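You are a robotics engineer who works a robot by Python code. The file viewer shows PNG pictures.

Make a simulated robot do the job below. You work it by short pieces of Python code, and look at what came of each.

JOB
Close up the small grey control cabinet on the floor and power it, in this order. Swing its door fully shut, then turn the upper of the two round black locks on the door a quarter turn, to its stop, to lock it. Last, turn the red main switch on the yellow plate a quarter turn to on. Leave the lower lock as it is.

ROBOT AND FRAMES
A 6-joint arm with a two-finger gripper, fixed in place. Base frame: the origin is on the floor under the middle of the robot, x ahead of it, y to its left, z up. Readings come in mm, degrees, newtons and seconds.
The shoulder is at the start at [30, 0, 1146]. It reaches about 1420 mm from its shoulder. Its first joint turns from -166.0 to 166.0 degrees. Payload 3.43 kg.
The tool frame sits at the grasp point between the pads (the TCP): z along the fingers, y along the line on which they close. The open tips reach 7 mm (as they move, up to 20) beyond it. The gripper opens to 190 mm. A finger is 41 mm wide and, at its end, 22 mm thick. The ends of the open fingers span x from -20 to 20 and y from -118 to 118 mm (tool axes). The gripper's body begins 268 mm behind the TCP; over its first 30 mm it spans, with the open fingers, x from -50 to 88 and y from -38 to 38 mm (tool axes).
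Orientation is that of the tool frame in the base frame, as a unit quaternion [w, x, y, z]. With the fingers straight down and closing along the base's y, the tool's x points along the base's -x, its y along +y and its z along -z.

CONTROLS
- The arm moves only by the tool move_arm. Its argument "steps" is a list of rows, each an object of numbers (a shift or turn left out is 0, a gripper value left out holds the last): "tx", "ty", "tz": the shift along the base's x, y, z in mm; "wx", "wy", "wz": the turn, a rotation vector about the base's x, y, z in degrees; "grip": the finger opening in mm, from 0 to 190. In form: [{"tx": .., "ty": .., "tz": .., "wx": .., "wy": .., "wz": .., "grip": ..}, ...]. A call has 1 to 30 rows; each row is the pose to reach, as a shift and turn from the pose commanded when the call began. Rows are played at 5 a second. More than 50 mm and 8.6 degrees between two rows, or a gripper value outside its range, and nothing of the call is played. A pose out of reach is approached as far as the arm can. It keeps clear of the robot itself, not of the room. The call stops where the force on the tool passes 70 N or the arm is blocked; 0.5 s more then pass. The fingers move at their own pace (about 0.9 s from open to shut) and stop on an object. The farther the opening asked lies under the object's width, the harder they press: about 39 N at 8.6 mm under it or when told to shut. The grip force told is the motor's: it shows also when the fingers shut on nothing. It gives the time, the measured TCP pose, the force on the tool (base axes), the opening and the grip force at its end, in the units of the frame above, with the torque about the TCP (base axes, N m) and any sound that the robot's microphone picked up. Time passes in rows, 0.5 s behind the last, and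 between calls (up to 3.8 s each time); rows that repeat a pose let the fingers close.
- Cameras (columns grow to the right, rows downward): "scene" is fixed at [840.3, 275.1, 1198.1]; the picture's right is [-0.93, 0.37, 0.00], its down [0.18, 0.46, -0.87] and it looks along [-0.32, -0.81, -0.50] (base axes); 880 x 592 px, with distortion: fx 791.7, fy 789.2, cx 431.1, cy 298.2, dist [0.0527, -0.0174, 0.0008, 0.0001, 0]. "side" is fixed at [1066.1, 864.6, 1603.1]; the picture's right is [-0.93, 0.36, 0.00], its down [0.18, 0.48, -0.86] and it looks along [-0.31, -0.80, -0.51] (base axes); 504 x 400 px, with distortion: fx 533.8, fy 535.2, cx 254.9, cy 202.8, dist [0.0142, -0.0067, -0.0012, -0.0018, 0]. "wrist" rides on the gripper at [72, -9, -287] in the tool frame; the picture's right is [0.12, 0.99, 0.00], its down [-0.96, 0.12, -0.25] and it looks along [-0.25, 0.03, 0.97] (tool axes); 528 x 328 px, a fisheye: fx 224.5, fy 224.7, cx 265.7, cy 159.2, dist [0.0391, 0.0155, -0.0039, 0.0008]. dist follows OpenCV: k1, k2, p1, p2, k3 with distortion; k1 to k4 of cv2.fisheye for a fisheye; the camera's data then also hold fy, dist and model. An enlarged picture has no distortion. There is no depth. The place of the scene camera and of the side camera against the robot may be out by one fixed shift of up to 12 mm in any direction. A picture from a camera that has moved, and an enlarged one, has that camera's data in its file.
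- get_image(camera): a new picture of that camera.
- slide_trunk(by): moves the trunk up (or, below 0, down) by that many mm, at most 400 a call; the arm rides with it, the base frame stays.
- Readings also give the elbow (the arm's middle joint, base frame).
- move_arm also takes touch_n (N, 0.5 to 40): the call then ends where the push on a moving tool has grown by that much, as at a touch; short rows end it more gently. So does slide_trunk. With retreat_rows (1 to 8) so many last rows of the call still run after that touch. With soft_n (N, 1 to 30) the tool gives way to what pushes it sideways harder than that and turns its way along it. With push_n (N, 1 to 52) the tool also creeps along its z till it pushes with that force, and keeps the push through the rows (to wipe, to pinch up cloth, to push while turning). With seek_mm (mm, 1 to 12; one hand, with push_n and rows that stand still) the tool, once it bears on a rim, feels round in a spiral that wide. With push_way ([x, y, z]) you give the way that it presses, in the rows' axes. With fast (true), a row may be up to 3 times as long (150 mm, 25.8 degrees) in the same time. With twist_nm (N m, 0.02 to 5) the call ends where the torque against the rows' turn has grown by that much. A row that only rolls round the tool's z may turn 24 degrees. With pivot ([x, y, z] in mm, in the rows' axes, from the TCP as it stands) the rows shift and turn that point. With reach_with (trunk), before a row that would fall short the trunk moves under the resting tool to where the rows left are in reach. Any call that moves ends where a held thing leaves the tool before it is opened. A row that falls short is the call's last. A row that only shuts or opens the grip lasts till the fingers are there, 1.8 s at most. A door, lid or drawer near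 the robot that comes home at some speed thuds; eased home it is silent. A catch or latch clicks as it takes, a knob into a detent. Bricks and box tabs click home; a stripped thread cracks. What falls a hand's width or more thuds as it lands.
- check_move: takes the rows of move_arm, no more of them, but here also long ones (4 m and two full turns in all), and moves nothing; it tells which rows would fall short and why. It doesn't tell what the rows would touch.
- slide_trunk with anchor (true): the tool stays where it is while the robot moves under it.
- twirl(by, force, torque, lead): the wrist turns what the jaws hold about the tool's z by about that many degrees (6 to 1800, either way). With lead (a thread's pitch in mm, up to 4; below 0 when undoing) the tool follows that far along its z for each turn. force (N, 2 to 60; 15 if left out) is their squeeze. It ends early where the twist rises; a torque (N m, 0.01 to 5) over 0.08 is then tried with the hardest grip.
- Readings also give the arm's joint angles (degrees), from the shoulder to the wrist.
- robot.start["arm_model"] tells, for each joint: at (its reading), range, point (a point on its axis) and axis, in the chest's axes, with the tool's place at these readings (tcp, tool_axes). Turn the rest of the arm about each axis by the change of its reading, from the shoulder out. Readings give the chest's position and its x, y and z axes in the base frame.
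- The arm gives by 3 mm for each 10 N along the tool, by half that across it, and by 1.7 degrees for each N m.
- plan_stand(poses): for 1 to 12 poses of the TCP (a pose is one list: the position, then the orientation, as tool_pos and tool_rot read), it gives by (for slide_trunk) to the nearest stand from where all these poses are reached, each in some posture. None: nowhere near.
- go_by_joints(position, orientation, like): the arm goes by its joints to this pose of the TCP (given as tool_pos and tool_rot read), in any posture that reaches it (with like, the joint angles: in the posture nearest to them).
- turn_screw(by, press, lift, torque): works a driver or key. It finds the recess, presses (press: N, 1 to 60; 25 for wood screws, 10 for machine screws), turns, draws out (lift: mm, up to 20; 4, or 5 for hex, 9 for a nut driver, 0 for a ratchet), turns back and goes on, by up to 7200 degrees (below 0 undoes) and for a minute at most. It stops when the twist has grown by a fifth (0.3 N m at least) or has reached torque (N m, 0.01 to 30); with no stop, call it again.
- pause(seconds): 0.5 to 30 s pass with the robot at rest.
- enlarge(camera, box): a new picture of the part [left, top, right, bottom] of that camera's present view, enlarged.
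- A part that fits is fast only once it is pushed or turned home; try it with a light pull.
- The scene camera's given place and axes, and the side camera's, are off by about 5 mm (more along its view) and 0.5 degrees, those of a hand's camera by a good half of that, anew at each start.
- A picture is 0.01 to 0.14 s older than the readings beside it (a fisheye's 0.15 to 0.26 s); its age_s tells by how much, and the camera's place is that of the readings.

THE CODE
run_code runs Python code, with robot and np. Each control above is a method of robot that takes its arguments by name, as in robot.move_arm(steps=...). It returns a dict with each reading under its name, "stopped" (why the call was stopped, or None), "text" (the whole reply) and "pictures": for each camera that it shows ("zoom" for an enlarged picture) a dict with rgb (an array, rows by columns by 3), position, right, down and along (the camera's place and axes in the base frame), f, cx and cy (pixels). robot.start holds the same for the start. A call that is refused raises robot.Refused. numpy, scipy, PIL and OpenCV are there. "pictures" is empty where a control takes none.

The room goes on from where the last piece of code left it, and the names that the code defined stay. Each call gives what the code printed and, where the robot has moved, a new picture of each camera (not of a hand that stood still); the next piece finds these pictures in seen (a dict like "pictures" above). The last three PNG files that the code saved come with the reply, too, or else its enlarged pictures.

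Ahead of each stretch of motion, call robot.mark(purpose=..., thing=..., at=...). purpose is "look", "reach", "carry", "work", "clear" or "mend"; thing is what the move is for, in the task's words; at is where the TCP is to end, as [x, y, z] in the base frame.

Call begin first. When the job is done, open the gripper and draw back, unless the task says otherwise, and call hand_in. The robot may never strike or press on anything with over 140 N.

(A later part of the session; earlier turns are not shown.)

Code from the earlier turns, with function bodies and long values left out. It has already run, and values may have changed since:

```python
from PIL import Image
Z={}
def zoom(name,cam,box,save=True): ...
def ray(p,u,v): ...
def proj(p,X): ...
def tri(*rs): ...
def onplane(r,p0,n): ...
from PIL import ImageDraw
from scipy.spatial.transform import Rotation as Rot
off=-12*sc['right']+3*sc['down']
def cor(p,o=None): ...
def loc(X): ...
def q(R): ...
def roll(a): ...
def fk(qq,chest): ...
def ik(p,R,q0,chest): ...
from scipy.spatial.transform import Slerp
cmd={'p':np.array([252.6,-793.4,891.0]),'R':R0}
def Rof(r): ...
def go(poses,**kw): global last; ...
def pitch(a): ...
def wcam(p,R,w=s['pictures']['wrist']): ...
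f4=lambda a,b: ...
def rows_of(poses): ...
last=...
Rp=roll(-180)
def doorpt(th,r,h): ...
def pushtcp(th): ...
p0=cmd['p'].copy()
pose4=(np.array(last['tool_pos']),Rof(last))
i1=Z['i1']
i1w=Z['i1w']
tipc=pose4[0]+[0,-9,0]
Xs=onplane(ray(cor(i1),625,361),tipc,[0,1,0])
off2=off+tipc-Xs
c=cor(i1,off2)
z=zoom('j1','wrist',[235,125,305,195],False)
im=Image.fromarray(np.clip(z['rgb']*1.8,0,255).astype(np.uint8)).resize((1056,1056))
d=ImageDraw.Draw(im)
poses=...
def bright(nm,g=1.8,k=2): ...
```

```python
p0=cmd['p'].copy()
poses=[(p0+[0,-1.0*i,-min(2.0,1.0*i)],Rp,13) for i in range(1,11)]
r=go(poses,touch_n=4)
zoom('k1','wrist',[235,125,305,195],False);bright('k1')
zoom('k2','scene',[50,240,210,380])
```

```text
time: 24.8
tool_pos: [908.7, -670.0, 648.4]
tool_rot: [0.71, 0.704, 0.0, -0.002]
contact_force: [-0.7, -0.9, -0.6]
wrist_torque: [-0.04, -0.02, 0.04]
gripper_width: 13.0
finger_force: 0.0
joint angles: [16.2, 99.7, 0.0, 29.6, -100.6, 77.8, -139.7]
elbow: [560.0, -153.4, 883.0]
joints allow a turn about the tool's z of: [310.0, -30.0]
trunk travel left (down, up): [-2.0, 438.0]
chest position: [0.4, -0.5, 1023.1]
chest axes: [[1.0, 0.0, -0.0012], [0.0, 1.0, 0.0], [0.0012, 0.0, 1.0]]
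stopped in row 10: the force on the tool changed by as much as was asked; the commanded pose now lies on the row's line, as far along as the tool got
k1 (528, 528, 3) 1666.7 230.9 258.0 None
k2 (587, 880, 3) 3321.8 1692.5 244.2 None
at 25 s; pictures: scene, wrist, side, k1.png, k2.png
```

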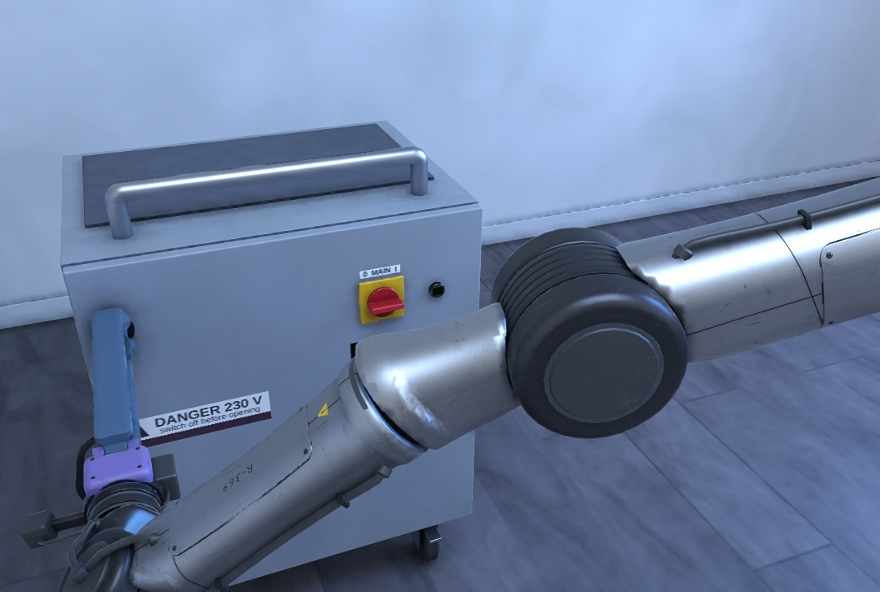

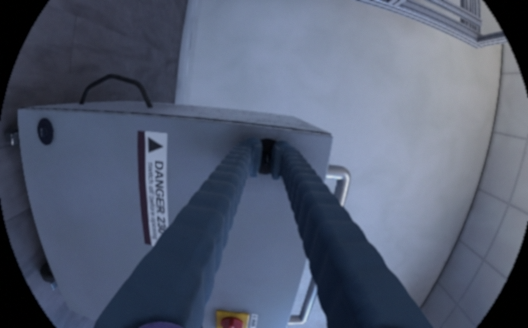

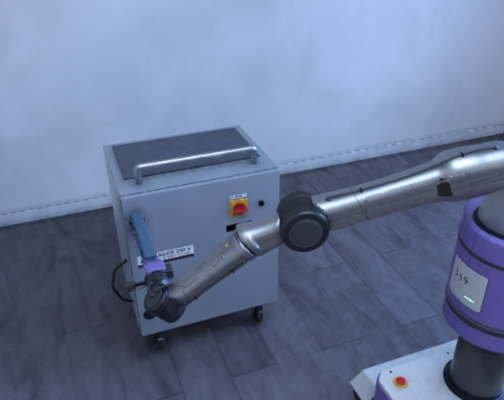

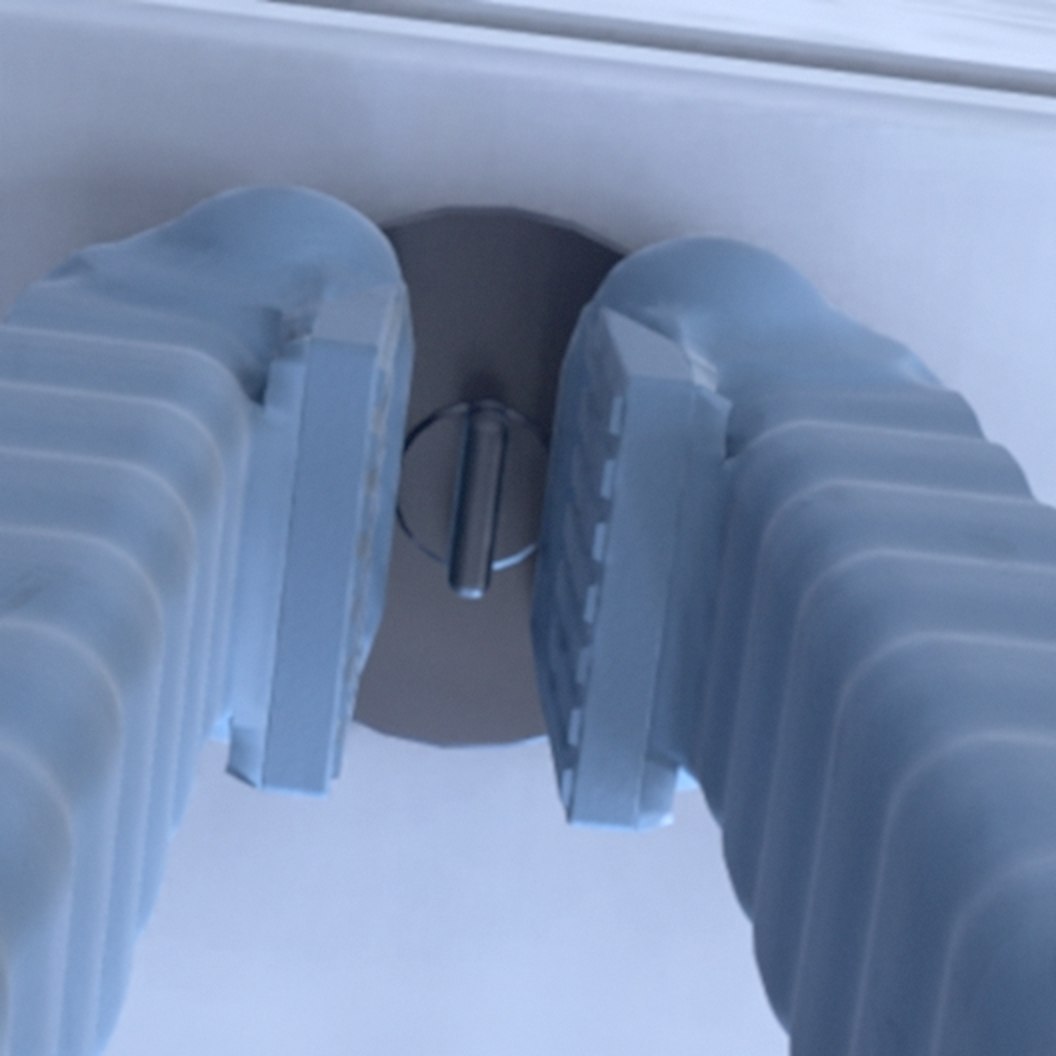

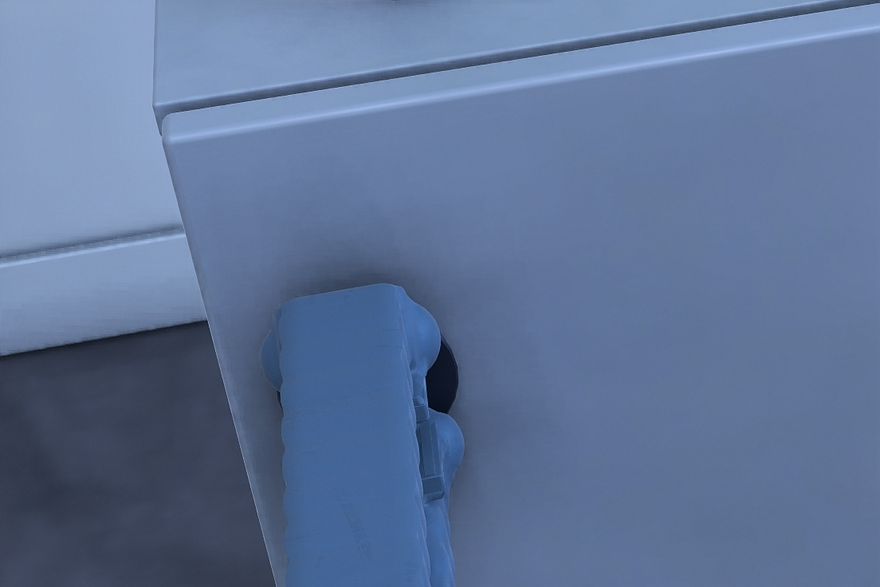

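```python
robot.mark(purpose='work',thing='upper lock',at=[908.7,-670,648.4])
r=go([(cmd['p'].copy(),cmd['R'],0)])
zoom('k1','wrist',[235,125,305,195],False);bright('k1')
```

```text
time: 25.4
tool_pos: [908.7, -667.8, 646.8]
tool_rot: [0.71, 0.704, 0.0, -0.002]
contact_force: [-1.3, 6.0, 1.7]
mean force: [-0.76, 2.72, 1.0]
wrist_torque: [0.07, -0.01, 0.0]
gripper_width: 3.4
finger_force: 36.1
joint angles: [16.1, 99.5, 0.0, 29.9, -100.6, 78.0, -139.5]
elbow: [560.6, -151.8, 884.5]
joints allow a turn about the tool's z of: [310.0, -30.0]
trunk travel left (down, up): [-2.0, 438.0]
chest position: [0.3, -0.3, 1023.1]
chest axes: [[1.0, 0.0, -0.001], [0.0, 1.0, -0.0003], [0.001, 0.0003, 1.0]]
k1 (528, 528, 3) 1666.7 230.9 258.0 None
at 25 s; pictures: scene, wrist, side, k1.png
```

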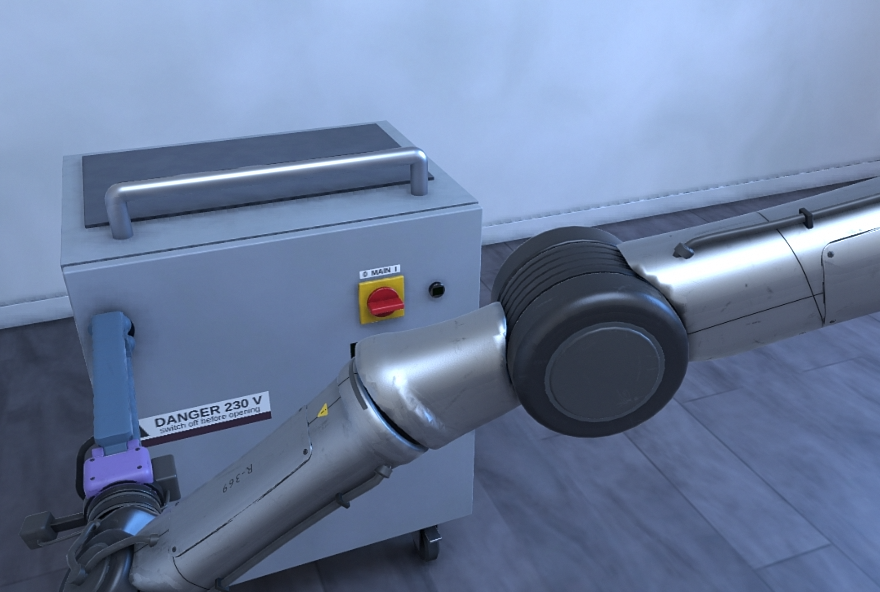

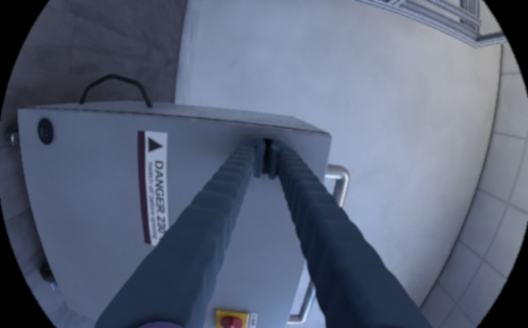

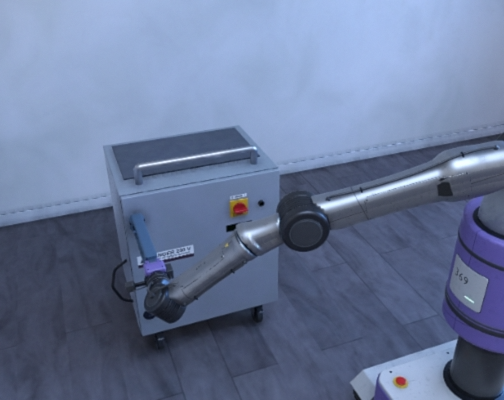

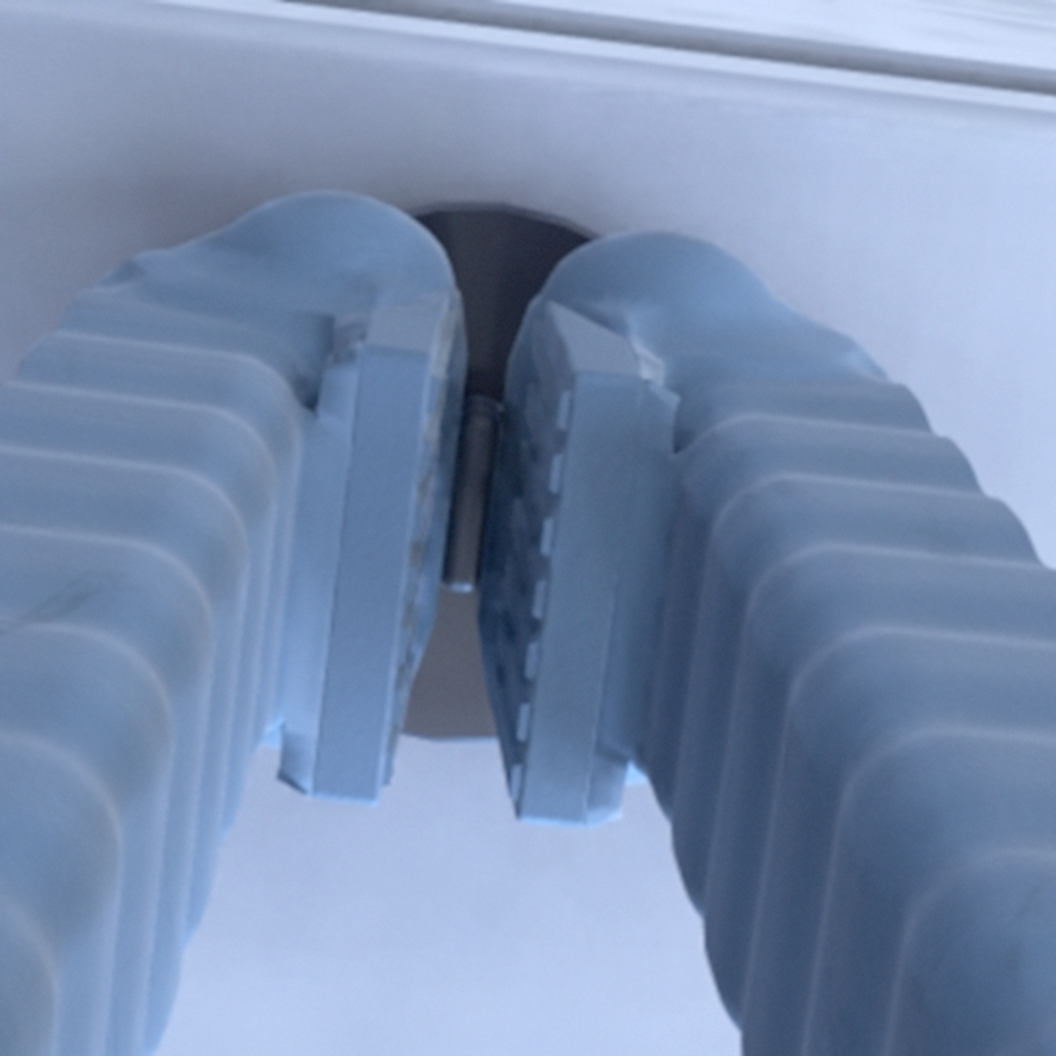

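```python
pL=cmd['p'].copy();RL=cmd['R']
def cw(R,a): return Rot.from_rotvec([0,-np.radians(a),0])*R
angs=[3,8,14,21,28,35,42,49,56,63,70,76,81,85,88,90,92,94,96]
r=go([(pL,cw(RL,a),None) for a in angs],twist_nm=0.35)
print('turned',np.degrees((Rof(r)*RL.inv()).as_rotvec()))
zoom('k1','wrist',[235,125,305,195],False);bright('k1')
zoom('k2','scene',[50,240,210,380])
```

```text
time: 29.5
tool_pos: [907.7, -668.4, 649.3]
tool_rot: [-0.5, -0.495, 0.504, -0.5]
contact_force: [-4.1, -0.2, 3.3]
wrist_torque: [-0.01, 0.11, 0.03]
gripper_width: 3.4
finger_force: 35.9
joint angles: [16.0, 99.1, 0.0, 30.4, -100.1, 78.1, -49.0]
elbow: [568.9, -151.8, 888.6]
joints allow a turn about the tool's z of: [220.0, -120.0]
trunk travel left (down, up): [-2.0, 438.0]
chest position: [0.1, -0.4, 1023.1]
chest axes: [[1.0, 0.0, -0.0008], [0.0, 1.0, -0.0002], [0.0008, 0.0002, 1.0]]
stopped in row 19: the torque grew by the amount asked; the commanded pose is now the measured one
turned [ -0.2  -90.68   0.15]
k1 (528, 528, 3) 1666.7 230.9 258.0 None
k2 (587, 880, 3) 3321.8 1692.5 244.2 None
at 29 s; pictures: scene, wrist, side, k1.png, k2.png
```

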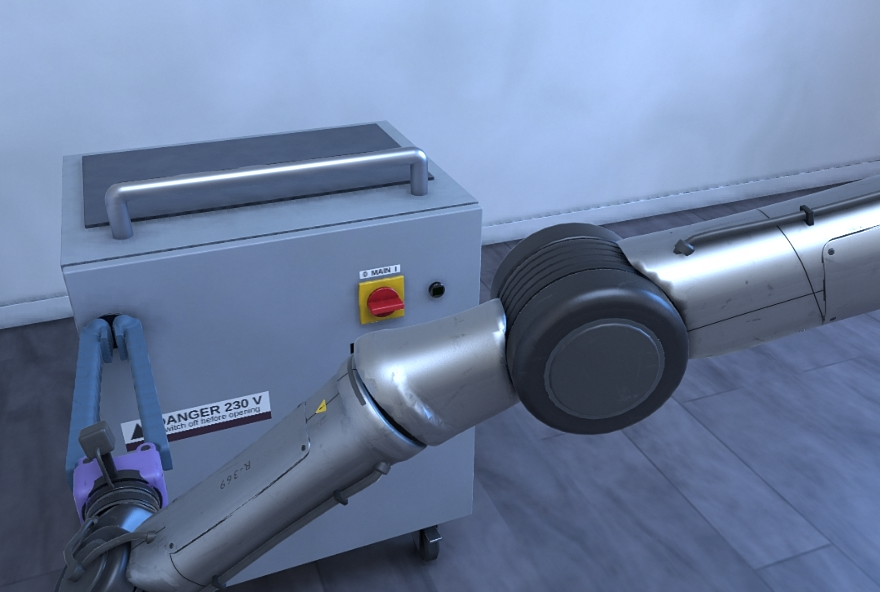

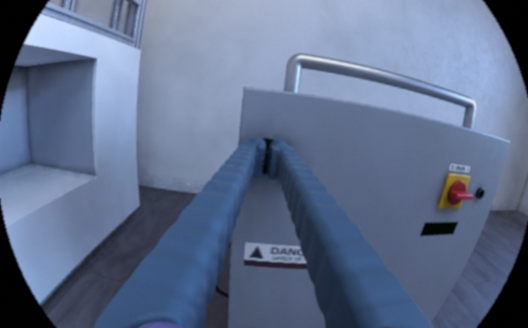

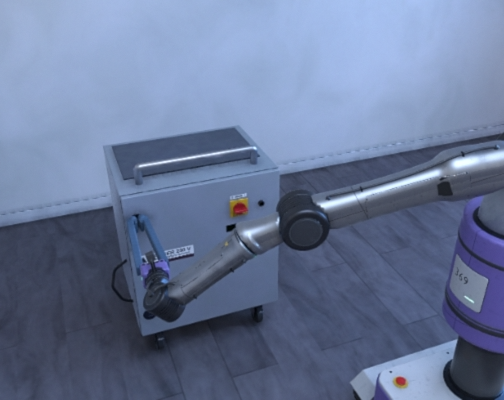

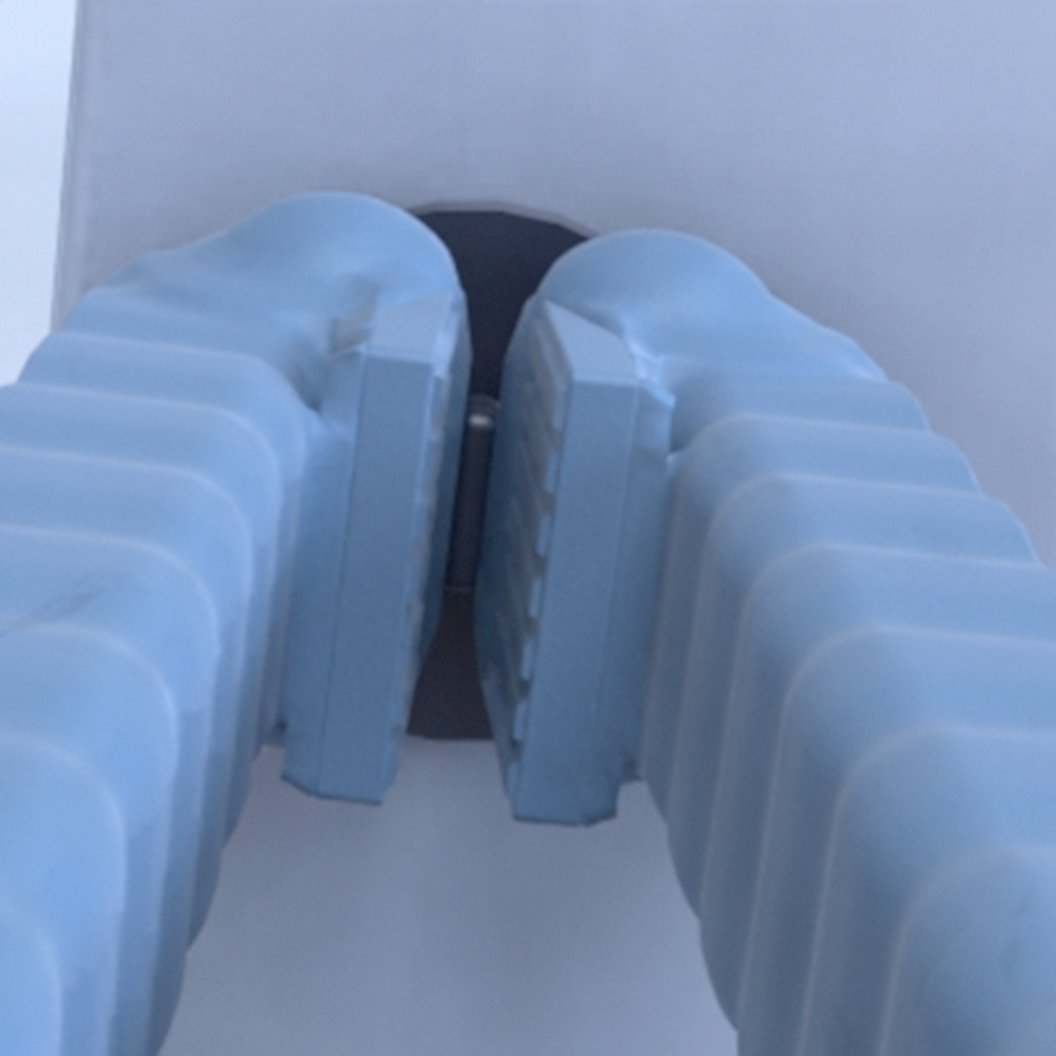

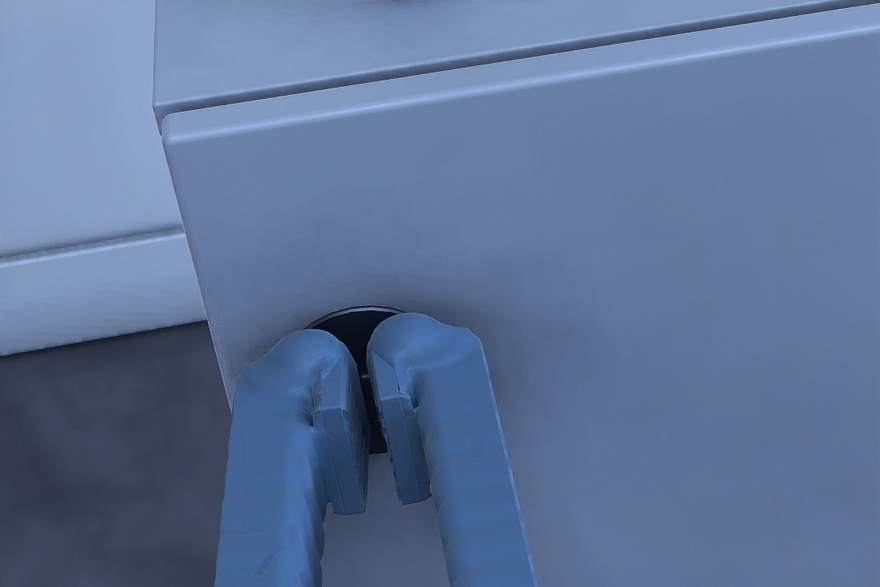

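```python
zoom('m1','scene',[340,255,455,335])
zoom('m2','wrist',[430,155,492,217])
```

```text
m1 (587, 880, 3) 5790.3 685.6 316.7 None
m2 (528, 528, 3) 865.9 -752.3 111.9 None
at 29 s; pictures: m1.png, m2.png
```

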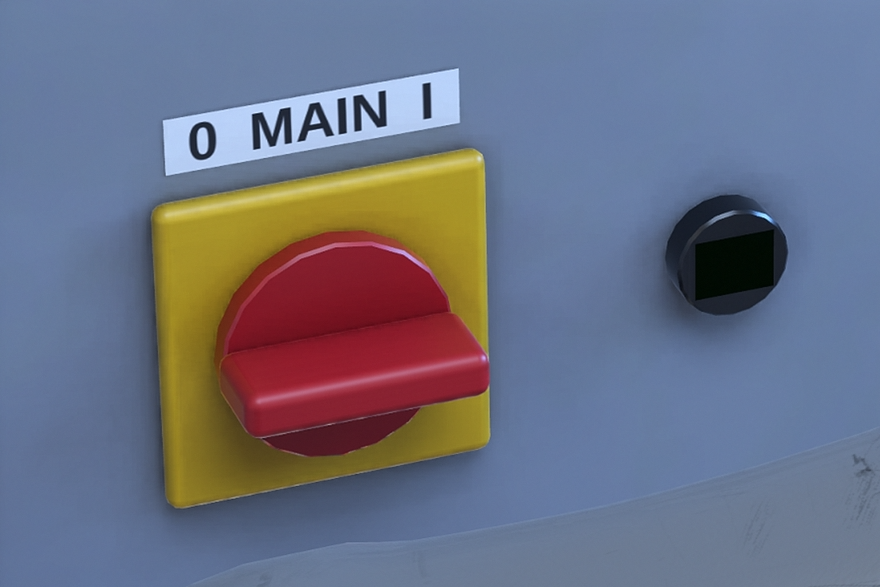

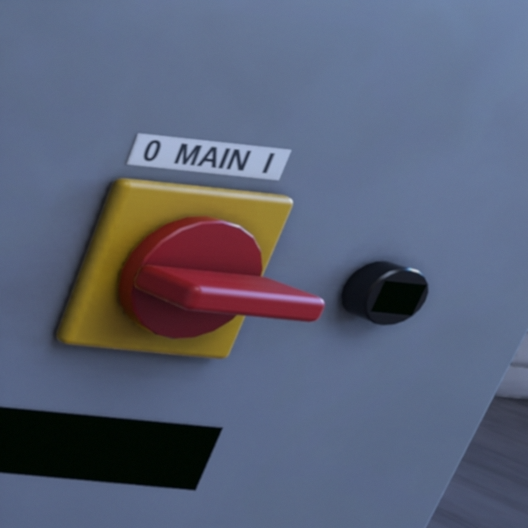

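```python
m1=cor(Z['m1'],off2);m2=Z['m2'];j2=Z['j2']
print('bar top',tri(ray(m1,369,396),ray(m2,258,303),ray(j2,254,333)),tri(ray(m1,369,396),ray(m2,258,303)),tri(ray(m1,369,396),ray(j2,254,333)))
print('disc',tri(ray(m1,339,350),ray(j2,265,259)))
for y in(-656,-659,-662): print(onplane(ray(m1,369,396),[0,y,0],[0,1,0]))
S=np.array([546,-653,620.5])
p0=cmd['p'].copy();Rc=cmd['R']
rel=[(p0,Rc,16),(p0+[0,8,0],Rc,24),(p0+[-1,26,0],Rc,30)]
b0=rel[-1][0];b1=np.array([890,-590,648.]);b2=np.array([560,-575,620.5]);b3=S+[0,26,0]
sl=Slerp([0,1],Rot.concatenate([Rc,Rp]))
way=[((1-t)**3*b0+3*t*(1-t)**2*b1+3*t*t*(1-t)*b2+t**3*b3,sl(min(1,t*14/12)),30) for t in np.linspace(0,1,15)[1:]]
print(robot.check_move(steps=rows_of(rel+way+[(S,Rp,30),(S,cw(Rp,48),30),(S,cw(Rp,96),30)]))['text'])
```

```text
bar top (array([ 547.36, -654.6 ,  621.54]), [0.3, 1.1, 0.9]) (array([ 546.96, -655.89,  620.92]), [0.4, 0.4]) (array([ 547.53, -653.46,  621.85]), [0.1, 0.1])
disc (array([ 547.18, -673.27,  621.54]), [0.1, 0.1])
[ 546.76 -656.    620.36]
[ 545.8  -659.    618.49]
[ 544.84 -662.    616.62]
every row is in reach
at 29 s; pictures: scene, wrist, side
```

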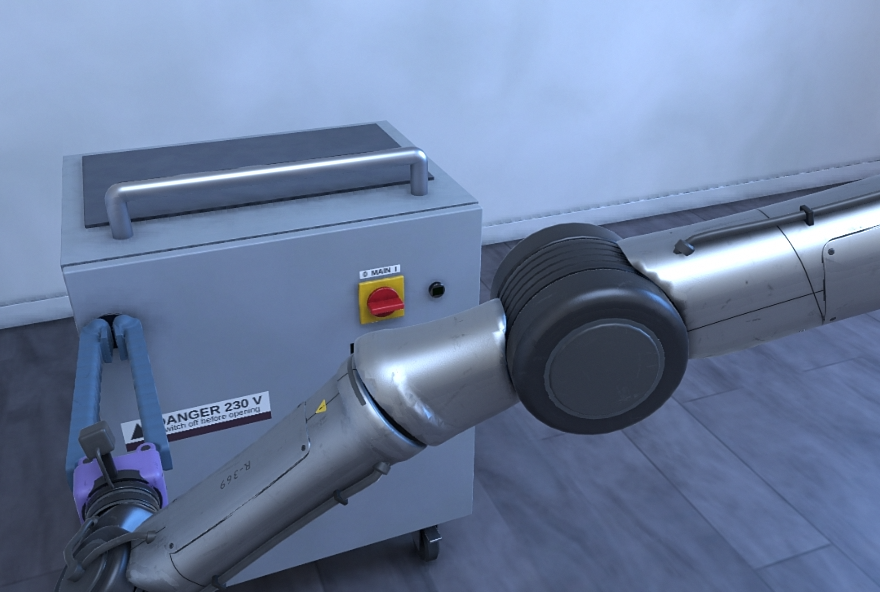

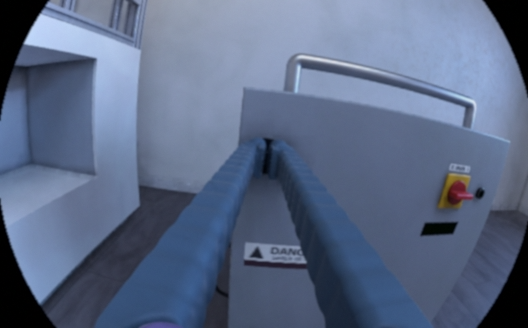

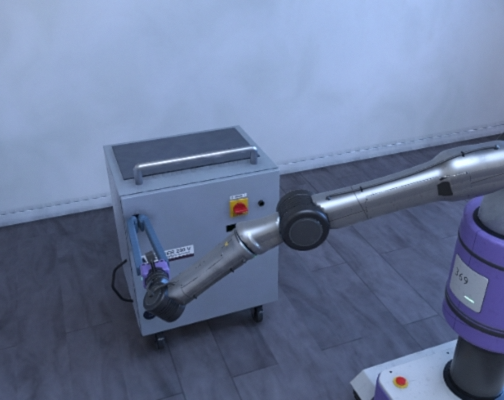

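```python
S=np.array([546.5,-652,620.])
robot.mark(purpose='clear',thing='upper lock',at=[907,-642,649])
r=go([(p0,Rc,22)])
if not r['stopped']:
    rel=[(p0+[0,8,0],Rc,28),(p0+[-1,26,0],Rc,28)]
    b0=rel[-1][0];b1=np.array([880,-600,648.]);b2=np.array([565,-585,620.]);b3=S+[0,26,0]
    way=[((1-t)**3*b0+3*t*(1-t)**2*b1+3*t*t*(1-t)*b2+t**3*b3,sl(min(1,t*14/12)),28) for t in np.linspace(0,1,15)[1:]]
    robot.mark(purpose='reach',thing='red main switch',at=S.tolist())
    r=go(rel+way)
zoom('k1','wrist',[235,115,305,185],False);bright('k1')
zoom('k2','scene',[50,240,210,380])
zoom('k3','side',[105,185,285,340])
```

```text
time: 30.6
tool_pos: [907.9, -668.2, 649.2]
tool_rot: [-0.501, -0.497, 0.502, -0.5]
contact_force: [0.1, -0.7, 0.4]
mean force: [-0.31, 0.25, 0.15]
wrist_torque: [0.06, 0.02, 0.01]
gripper_width: 22.2
finger_force: 0.1
joint angles: [16.0, 98.9, 0.0, 30.8, -100.2, 78.1, -48.9]
elbow: [568.5, -151.6, 892.5]
joints allow a turn about the tool's z of: [220.0, -120.0]
trunk travel left (down, up): [-2.0, 438.0]
chest position: [0.5, -0.5, 1023.1]
chest axes: [[1.0, 0.0, -0.0012], [0.0, 1.0, 0.0], [0.0012, 0.0, 1.0]]
time: 34.3
tool_pos: [548.5, -625.5, 618.8]
tool_rot: [0.706, 0.708, 0.001, 0.002]
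contact_force: [1.1, 0.5, -0.4]
wrist_torque: [0.01, 0.02, -0.01]
gripper_width: 28.0
finger_force: 0.0
joint angles: [22.1, 82.6, 0.0, 105.3, -112.1, 92.9, -82.5]
elbow: [560.5, -216.3, 1052.6]
joints allow a turn about the tool's z of: [250.0, -90.0]
trunk travel left (down, up): [-2.0, 438.0]
chest position: [0.2, -0.6, 1023.1]
chest axes: [[1.0, 0.0, -0.001], [0.0, 1.0, 0.0], [0.001, 0.0, 1.0]]
k1 (528, 528, 3) 1661.0 231.0 334.0 None
k2 (587, 880, 3) 3321.8 1692.5 244.2 None
k3 (396, 504, 3) 1365.3 404.5 45.4 None
at 34 s; pictures: scene, wrist, side, k1.png, k2.png, k3.png
```

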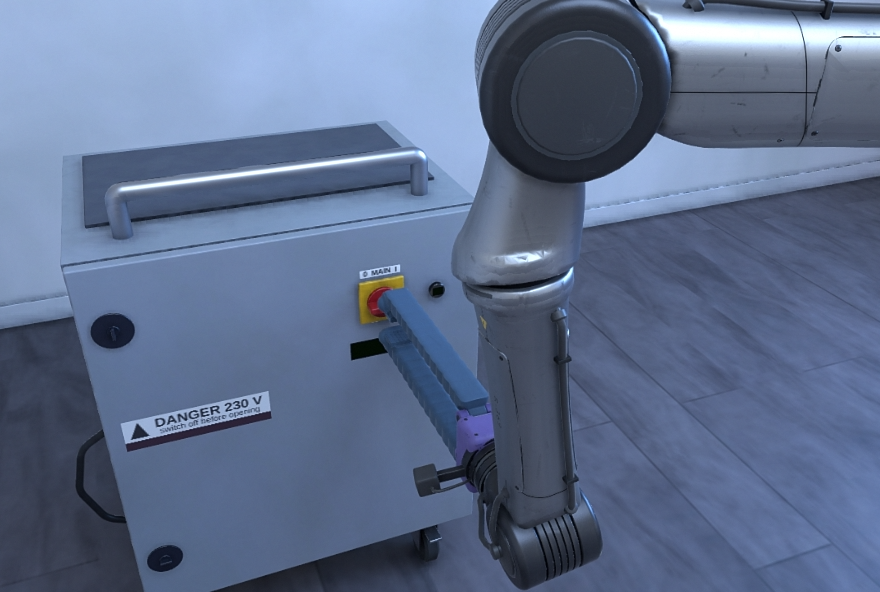

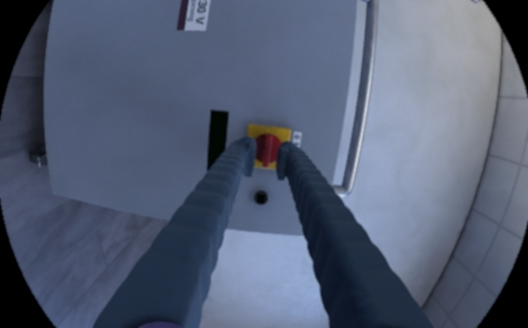

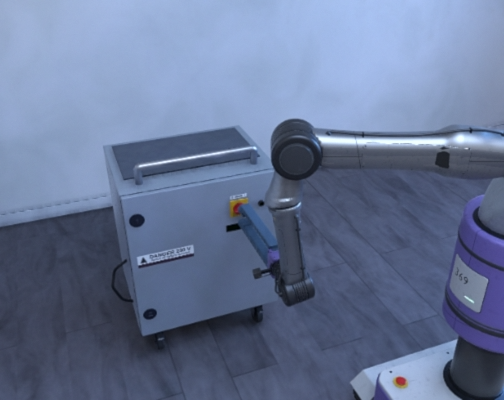

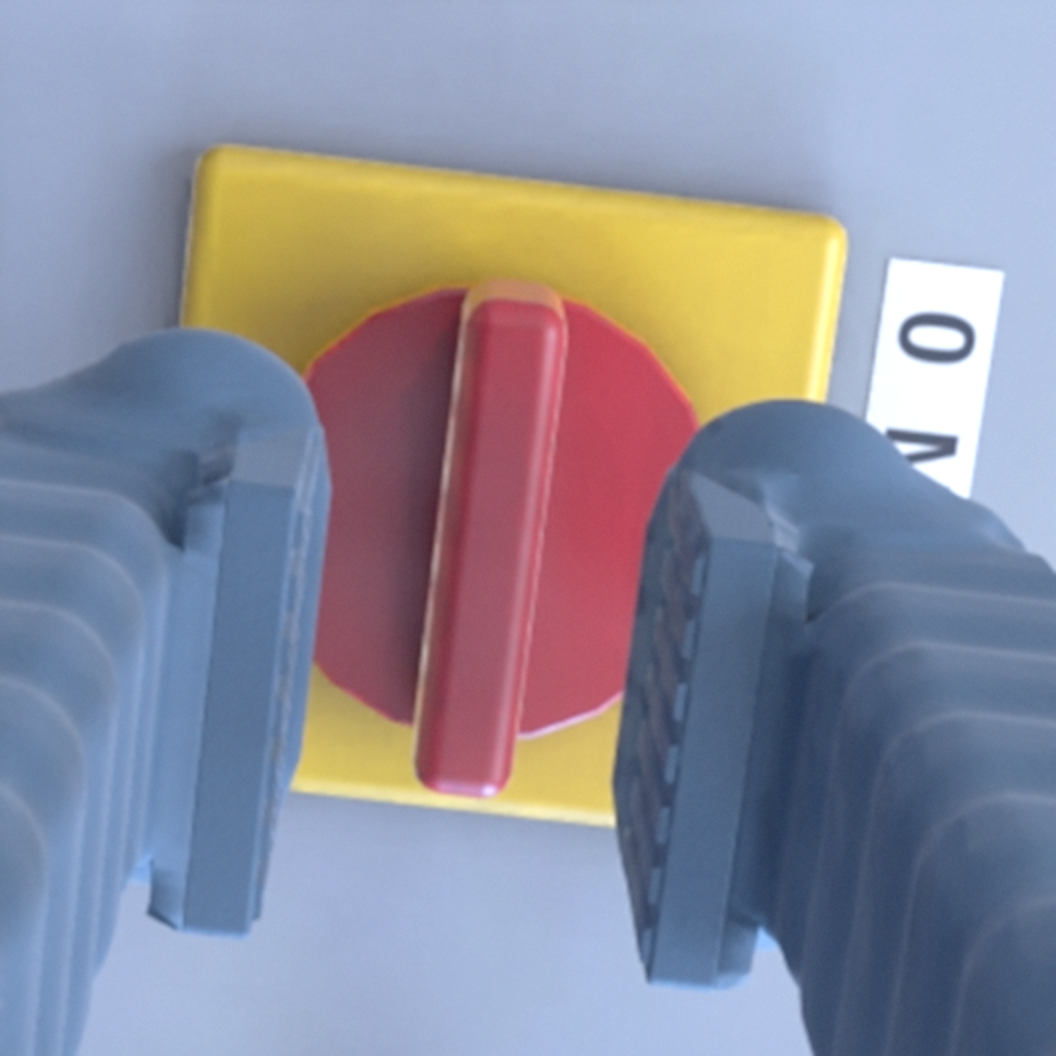

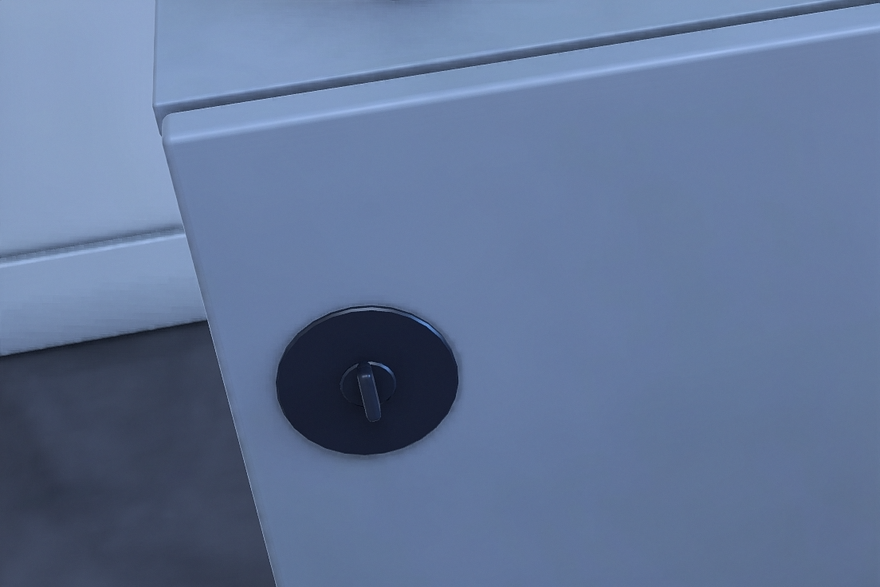

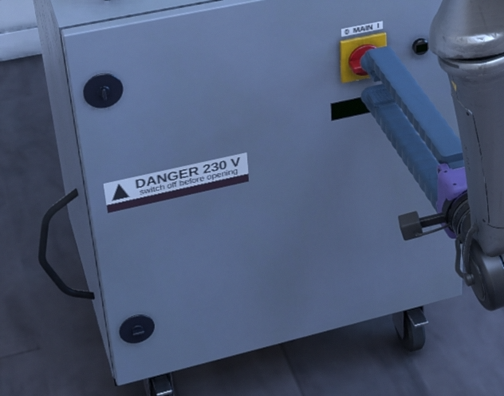

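```python
k=Z['k1'];pt=np.array(last['tool_pos']);Rt=Rof(last)
ref=dict(k);ref.update(f=1666.7,cx=230.9,cy=258.0)
zax=Rt.apply([0,0,1])
bias=onplane(ray(ref,236,250),pt+7.5*zax,zax)-(pt+7.5*zax);print('bias',bias)
print('bar',onplane(ray(k,489/2,550/2),[0,-656,0],[0,1,0])-bias,'disc',onplane(ray(k,492/2,511/2),[0,-675,0],[0,1,0])-bias,'tcp',pt,'cmd',cmd['p'])
```

```text
bias [-2.47 -0.02  3.13]
bar [ 553.36 -655.98  619.93] disc [ 553.48 -674.98  620.36] tcp [ 548.5 -625.5  618.8] cmd [ 546.5 -626.   620. ]
at 34 s; pictures: none, as the robot has not moved
```

```python
p0=cmd['p'].copy()
robot.mark(purpose='reach',thing='red main switch',at=[551.5,-652.5,620.7])
r=go([(p0+[2,-6,1.3],Rp,24),(p0+[3,-13,1.9],Rp,20),(p0+[3,-20,1.9],Rp,20),(p0+[3,-24.5,1.9],Rp,20),(p0+[3,-27,1.9],Rp,20)],touch_n=5)
robot.mark(purpose='work',thing='red main switch',at=[551.5,-652.5,620.7])
r=go([(cmd['p'].copy(),cmd['R'],0)])
zoom('k1','wrist',[235,125,305,195],False);bright('k1')
```

```text
time: 35.9
tool_pos: [550.8, -652.5, 622.4]
tool_rot: [0.706, 0.708, 0.0, 0.001]
contact_force: [0.2, -0.1, -0.4]
wrist_torque: [-0.01, -0.01, -0.01]
gripper_width: 20.0
finger_force: 0.1
joint angles: [24.6, 82.2, 0.0, 103.8, -114.6, 92.4, -84.4]
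elbow: [550.4, -241.1, 1057.1]
joints allow a turn about the tool's z of: [250.0, -80.0]
trunk travel left (down, up): [-2.0, 438.0]
chest position: [0.2, -0.5, 1023.1]
chest axes: [[1.0, 0.0, -0.001], [0.0, 1.0, 0.0], [0.001, 0.0, 1.0]]
time: 37.0
tool_pos: [550.4, -651.2, 619.9]
tool_rot: [0.706, 0.708, 0.001, 0.001]
contact_force: [-0.7, -0.8, -10.0]
mean force: [-0.23, -0.08, -2.2]
wrist_torque: [-0.02, -0.04, 0.04]
gripper_width: 9.8
finger_force: 38.6
joint angles: [24.6, 82.3, 0.0, 103.8, -114.6, 92.4, -84.4]
elbow: [553.5, -239.0, 1056.7]
joints allow a turn about the tool's z of: [250.0, -80.0]
trunk travel left (down, up): [-2.0, 438.0]
chest position: [1.8, -0.2, 1022.8]
chest axes: [[1.0, 0.0, -0.0016], [0.0, 1.0, 0.0006], [0.0016, -0.0006, 1.0]]
k1 (528, 528, 3) 1666.7 230.9 258.0 None
at 37 s; pictures: scene, wrist, side, k1.png
```

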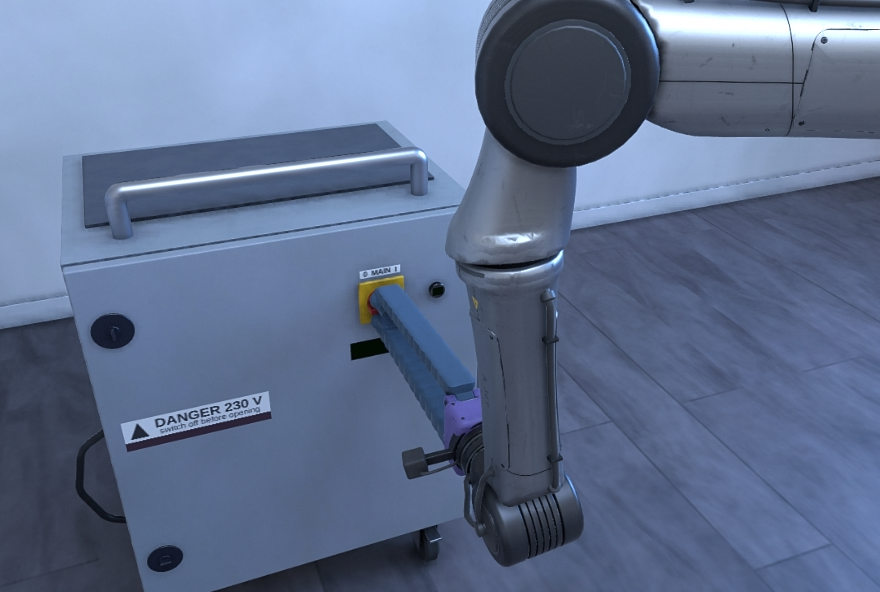

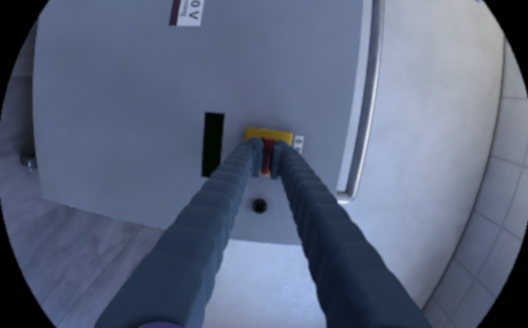

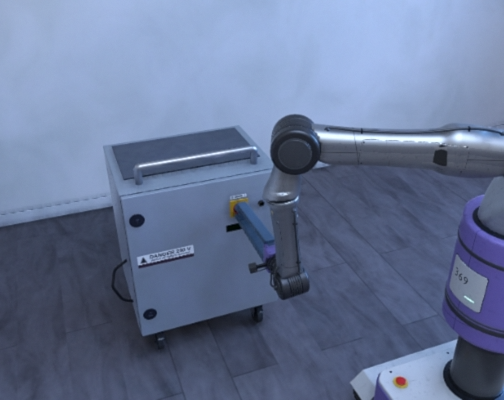

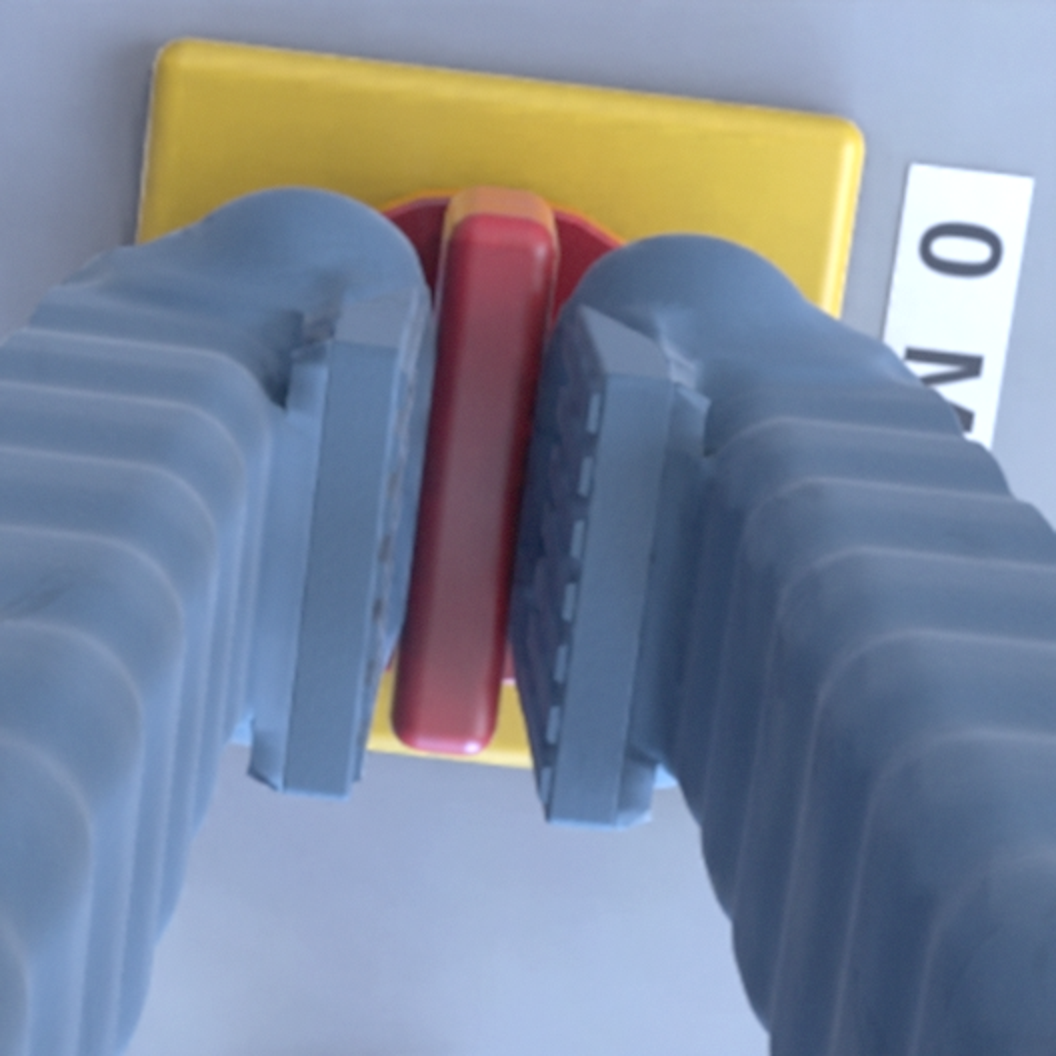

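```python
pS=cmd['p'].copy();RS=cmd['R']
angs=[3,8,14,21,28,35,42,49,56,63,70,76,81,85,88,90,91.5]
r=go([(pS+[0.8*(1-np.cos(np.radians(a))),0,-2.2-0.8*np.sin(np.radians(a))],cw(RS,a),None) for a in angs],twist_nm=1.0)
print('turned',np.degrees((Rof(r)*RS.inv()).as_rotvec()))
zoom('k1','wrist',[235,125,305,195],False);bright('k1')
zoom('k2','scene',[330,250,480,370])
```

```text
time: 40.7
tool_pos: [550.6, -651.4, 619.7]
tool_rot: [-0.498, -0.498, 0.503, -0.502]
contact_force: [-2.7, 0.0, -3.8]
wrist_torque: [0.25, 0.61, -0.02]
gripper_width: 9.8
finger_force: 39.2
joint angles: [24.5, 82.5, 0.0, 103.4, -114.3, 92.4, 6.0]
elbow: [548.7, -238.8, 1054.5]
joints allow a turn about the tool's z of: [160.0, -180.0]
trunk travel left (down, up): [-2.0, 438.0]
chest position: [1.5, -0.0, 1023.0]
chest axes: [[1.0, 0.0, -0.0013], [0.0, 1.0, 0.0004], [0.0013, -0.0004, 1.0]]
heard: click
turned [ -0.   -90.52  -0.09]
k1 (528, 528, 3) 1666.7 230.9 258.0 None
k2 (587, 880, 3) 3858.9 567.0 235.7 None
at 41 s; pictures: scene, wrist, side, k1.png, k2.png
```

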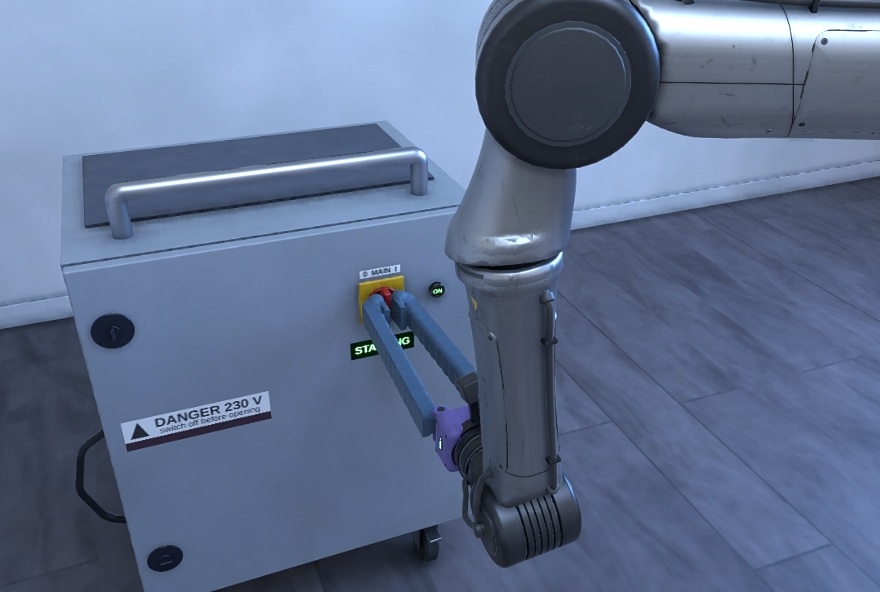

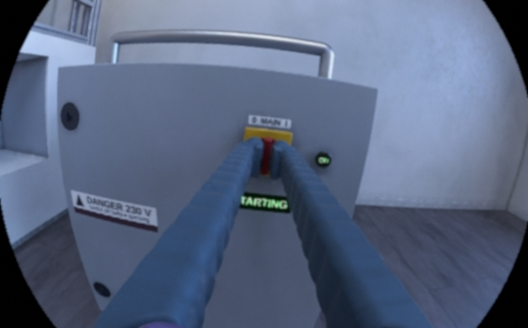

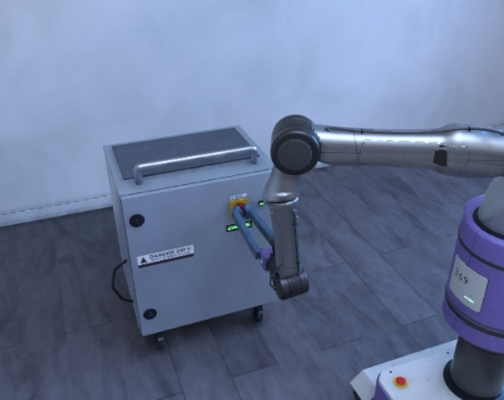

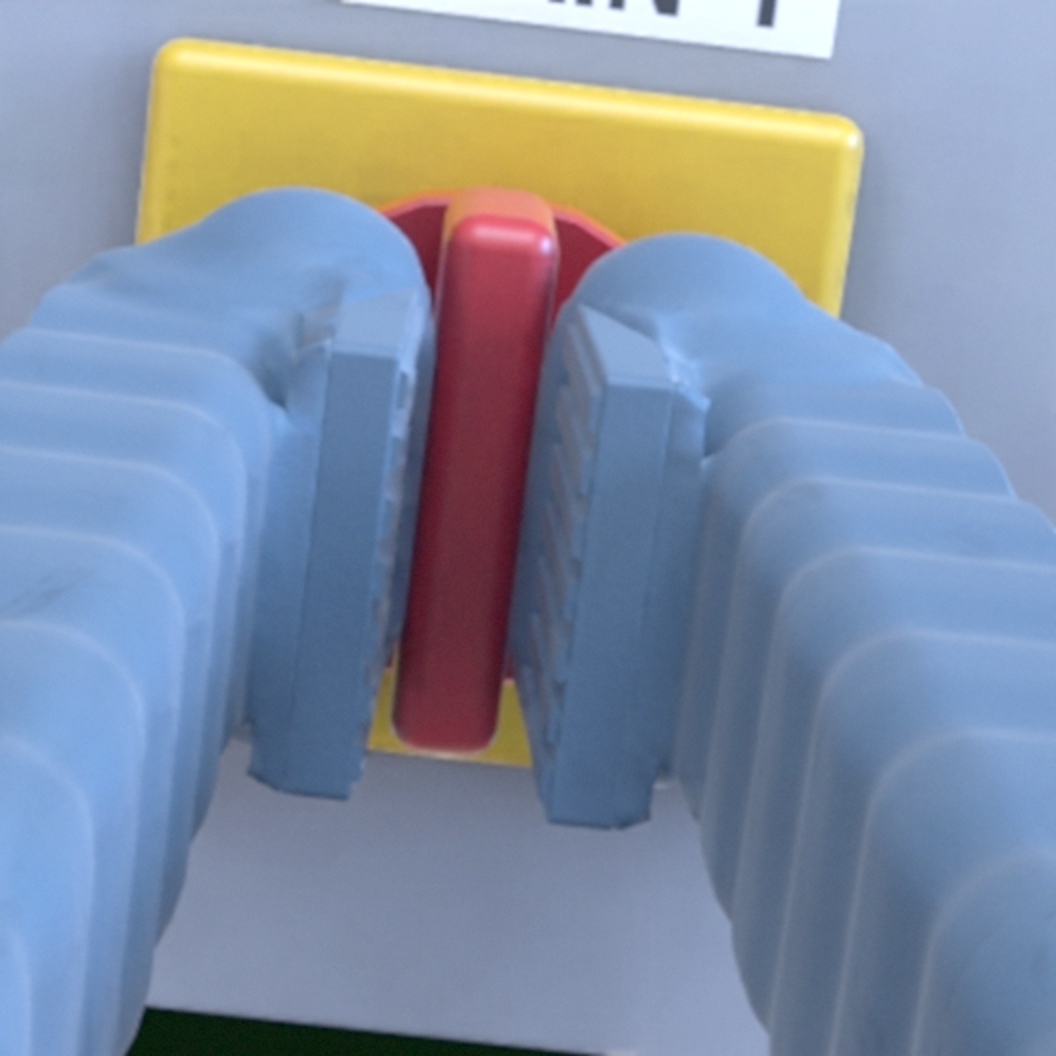

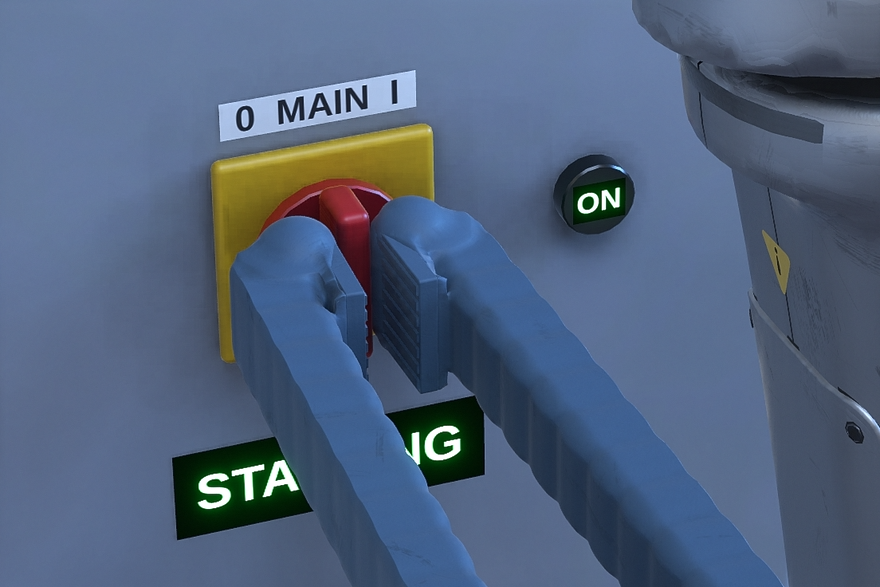

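```python
p0=cmd['p'].copy();Rc=cmd['R']
robot.mark(purpose='clear',thing='red main switch',at=(p0+[0,160,0]).tolist())
r=go([(p0,Rc,28)]+[(p0+[0,d,0],Rc,90) for d in(10,32,65,105,140,160)])
zoom('k1','scene',[330,250,480,370])
zoom('k2','scene',[50,240,210,380])
zoom('k3','scene',[115,515,225,592])
```

```text
time: 43.8
tool_pos: [551.9, -493.3, 620.8]
tool_rot: [-0.493, -0.492, 0.507, -0.507]
contact_force: [0.4, 0.6, -0.4]
wrist_torque: [-0.03, 0.01, -0.01]
gripper_width: 90.2
finger_force: 0.0
joint angles: [8.5, 82.7, 0.0, 109.0, -98.3, 91.7, 13.2]
elbow: [592.2, -85.1, 1052.5]
joints allow a turn about the tool's z of: [160.0, -180.0]
trunk travel left (down, up): [-2.0, 438.0]
chest position: [1.7, 0.0, 1023.7]
chest axes: [[1.0, 0.0, -0.0012], [0.0, 1.0, 0.0], [0.0012, 0.0, 1.0]]
k1 (587, 880, 3) 3858.9 567.0 235.7 None
k2 (587, 880, 3) 3321.8 1692.5 244.2 None
k3 (587, 880, 3) 6061.1 2417.2 -1645.4 None
at 44 s; pictures: scene, wrist, side, k1.png, k2.png, k3.png
```

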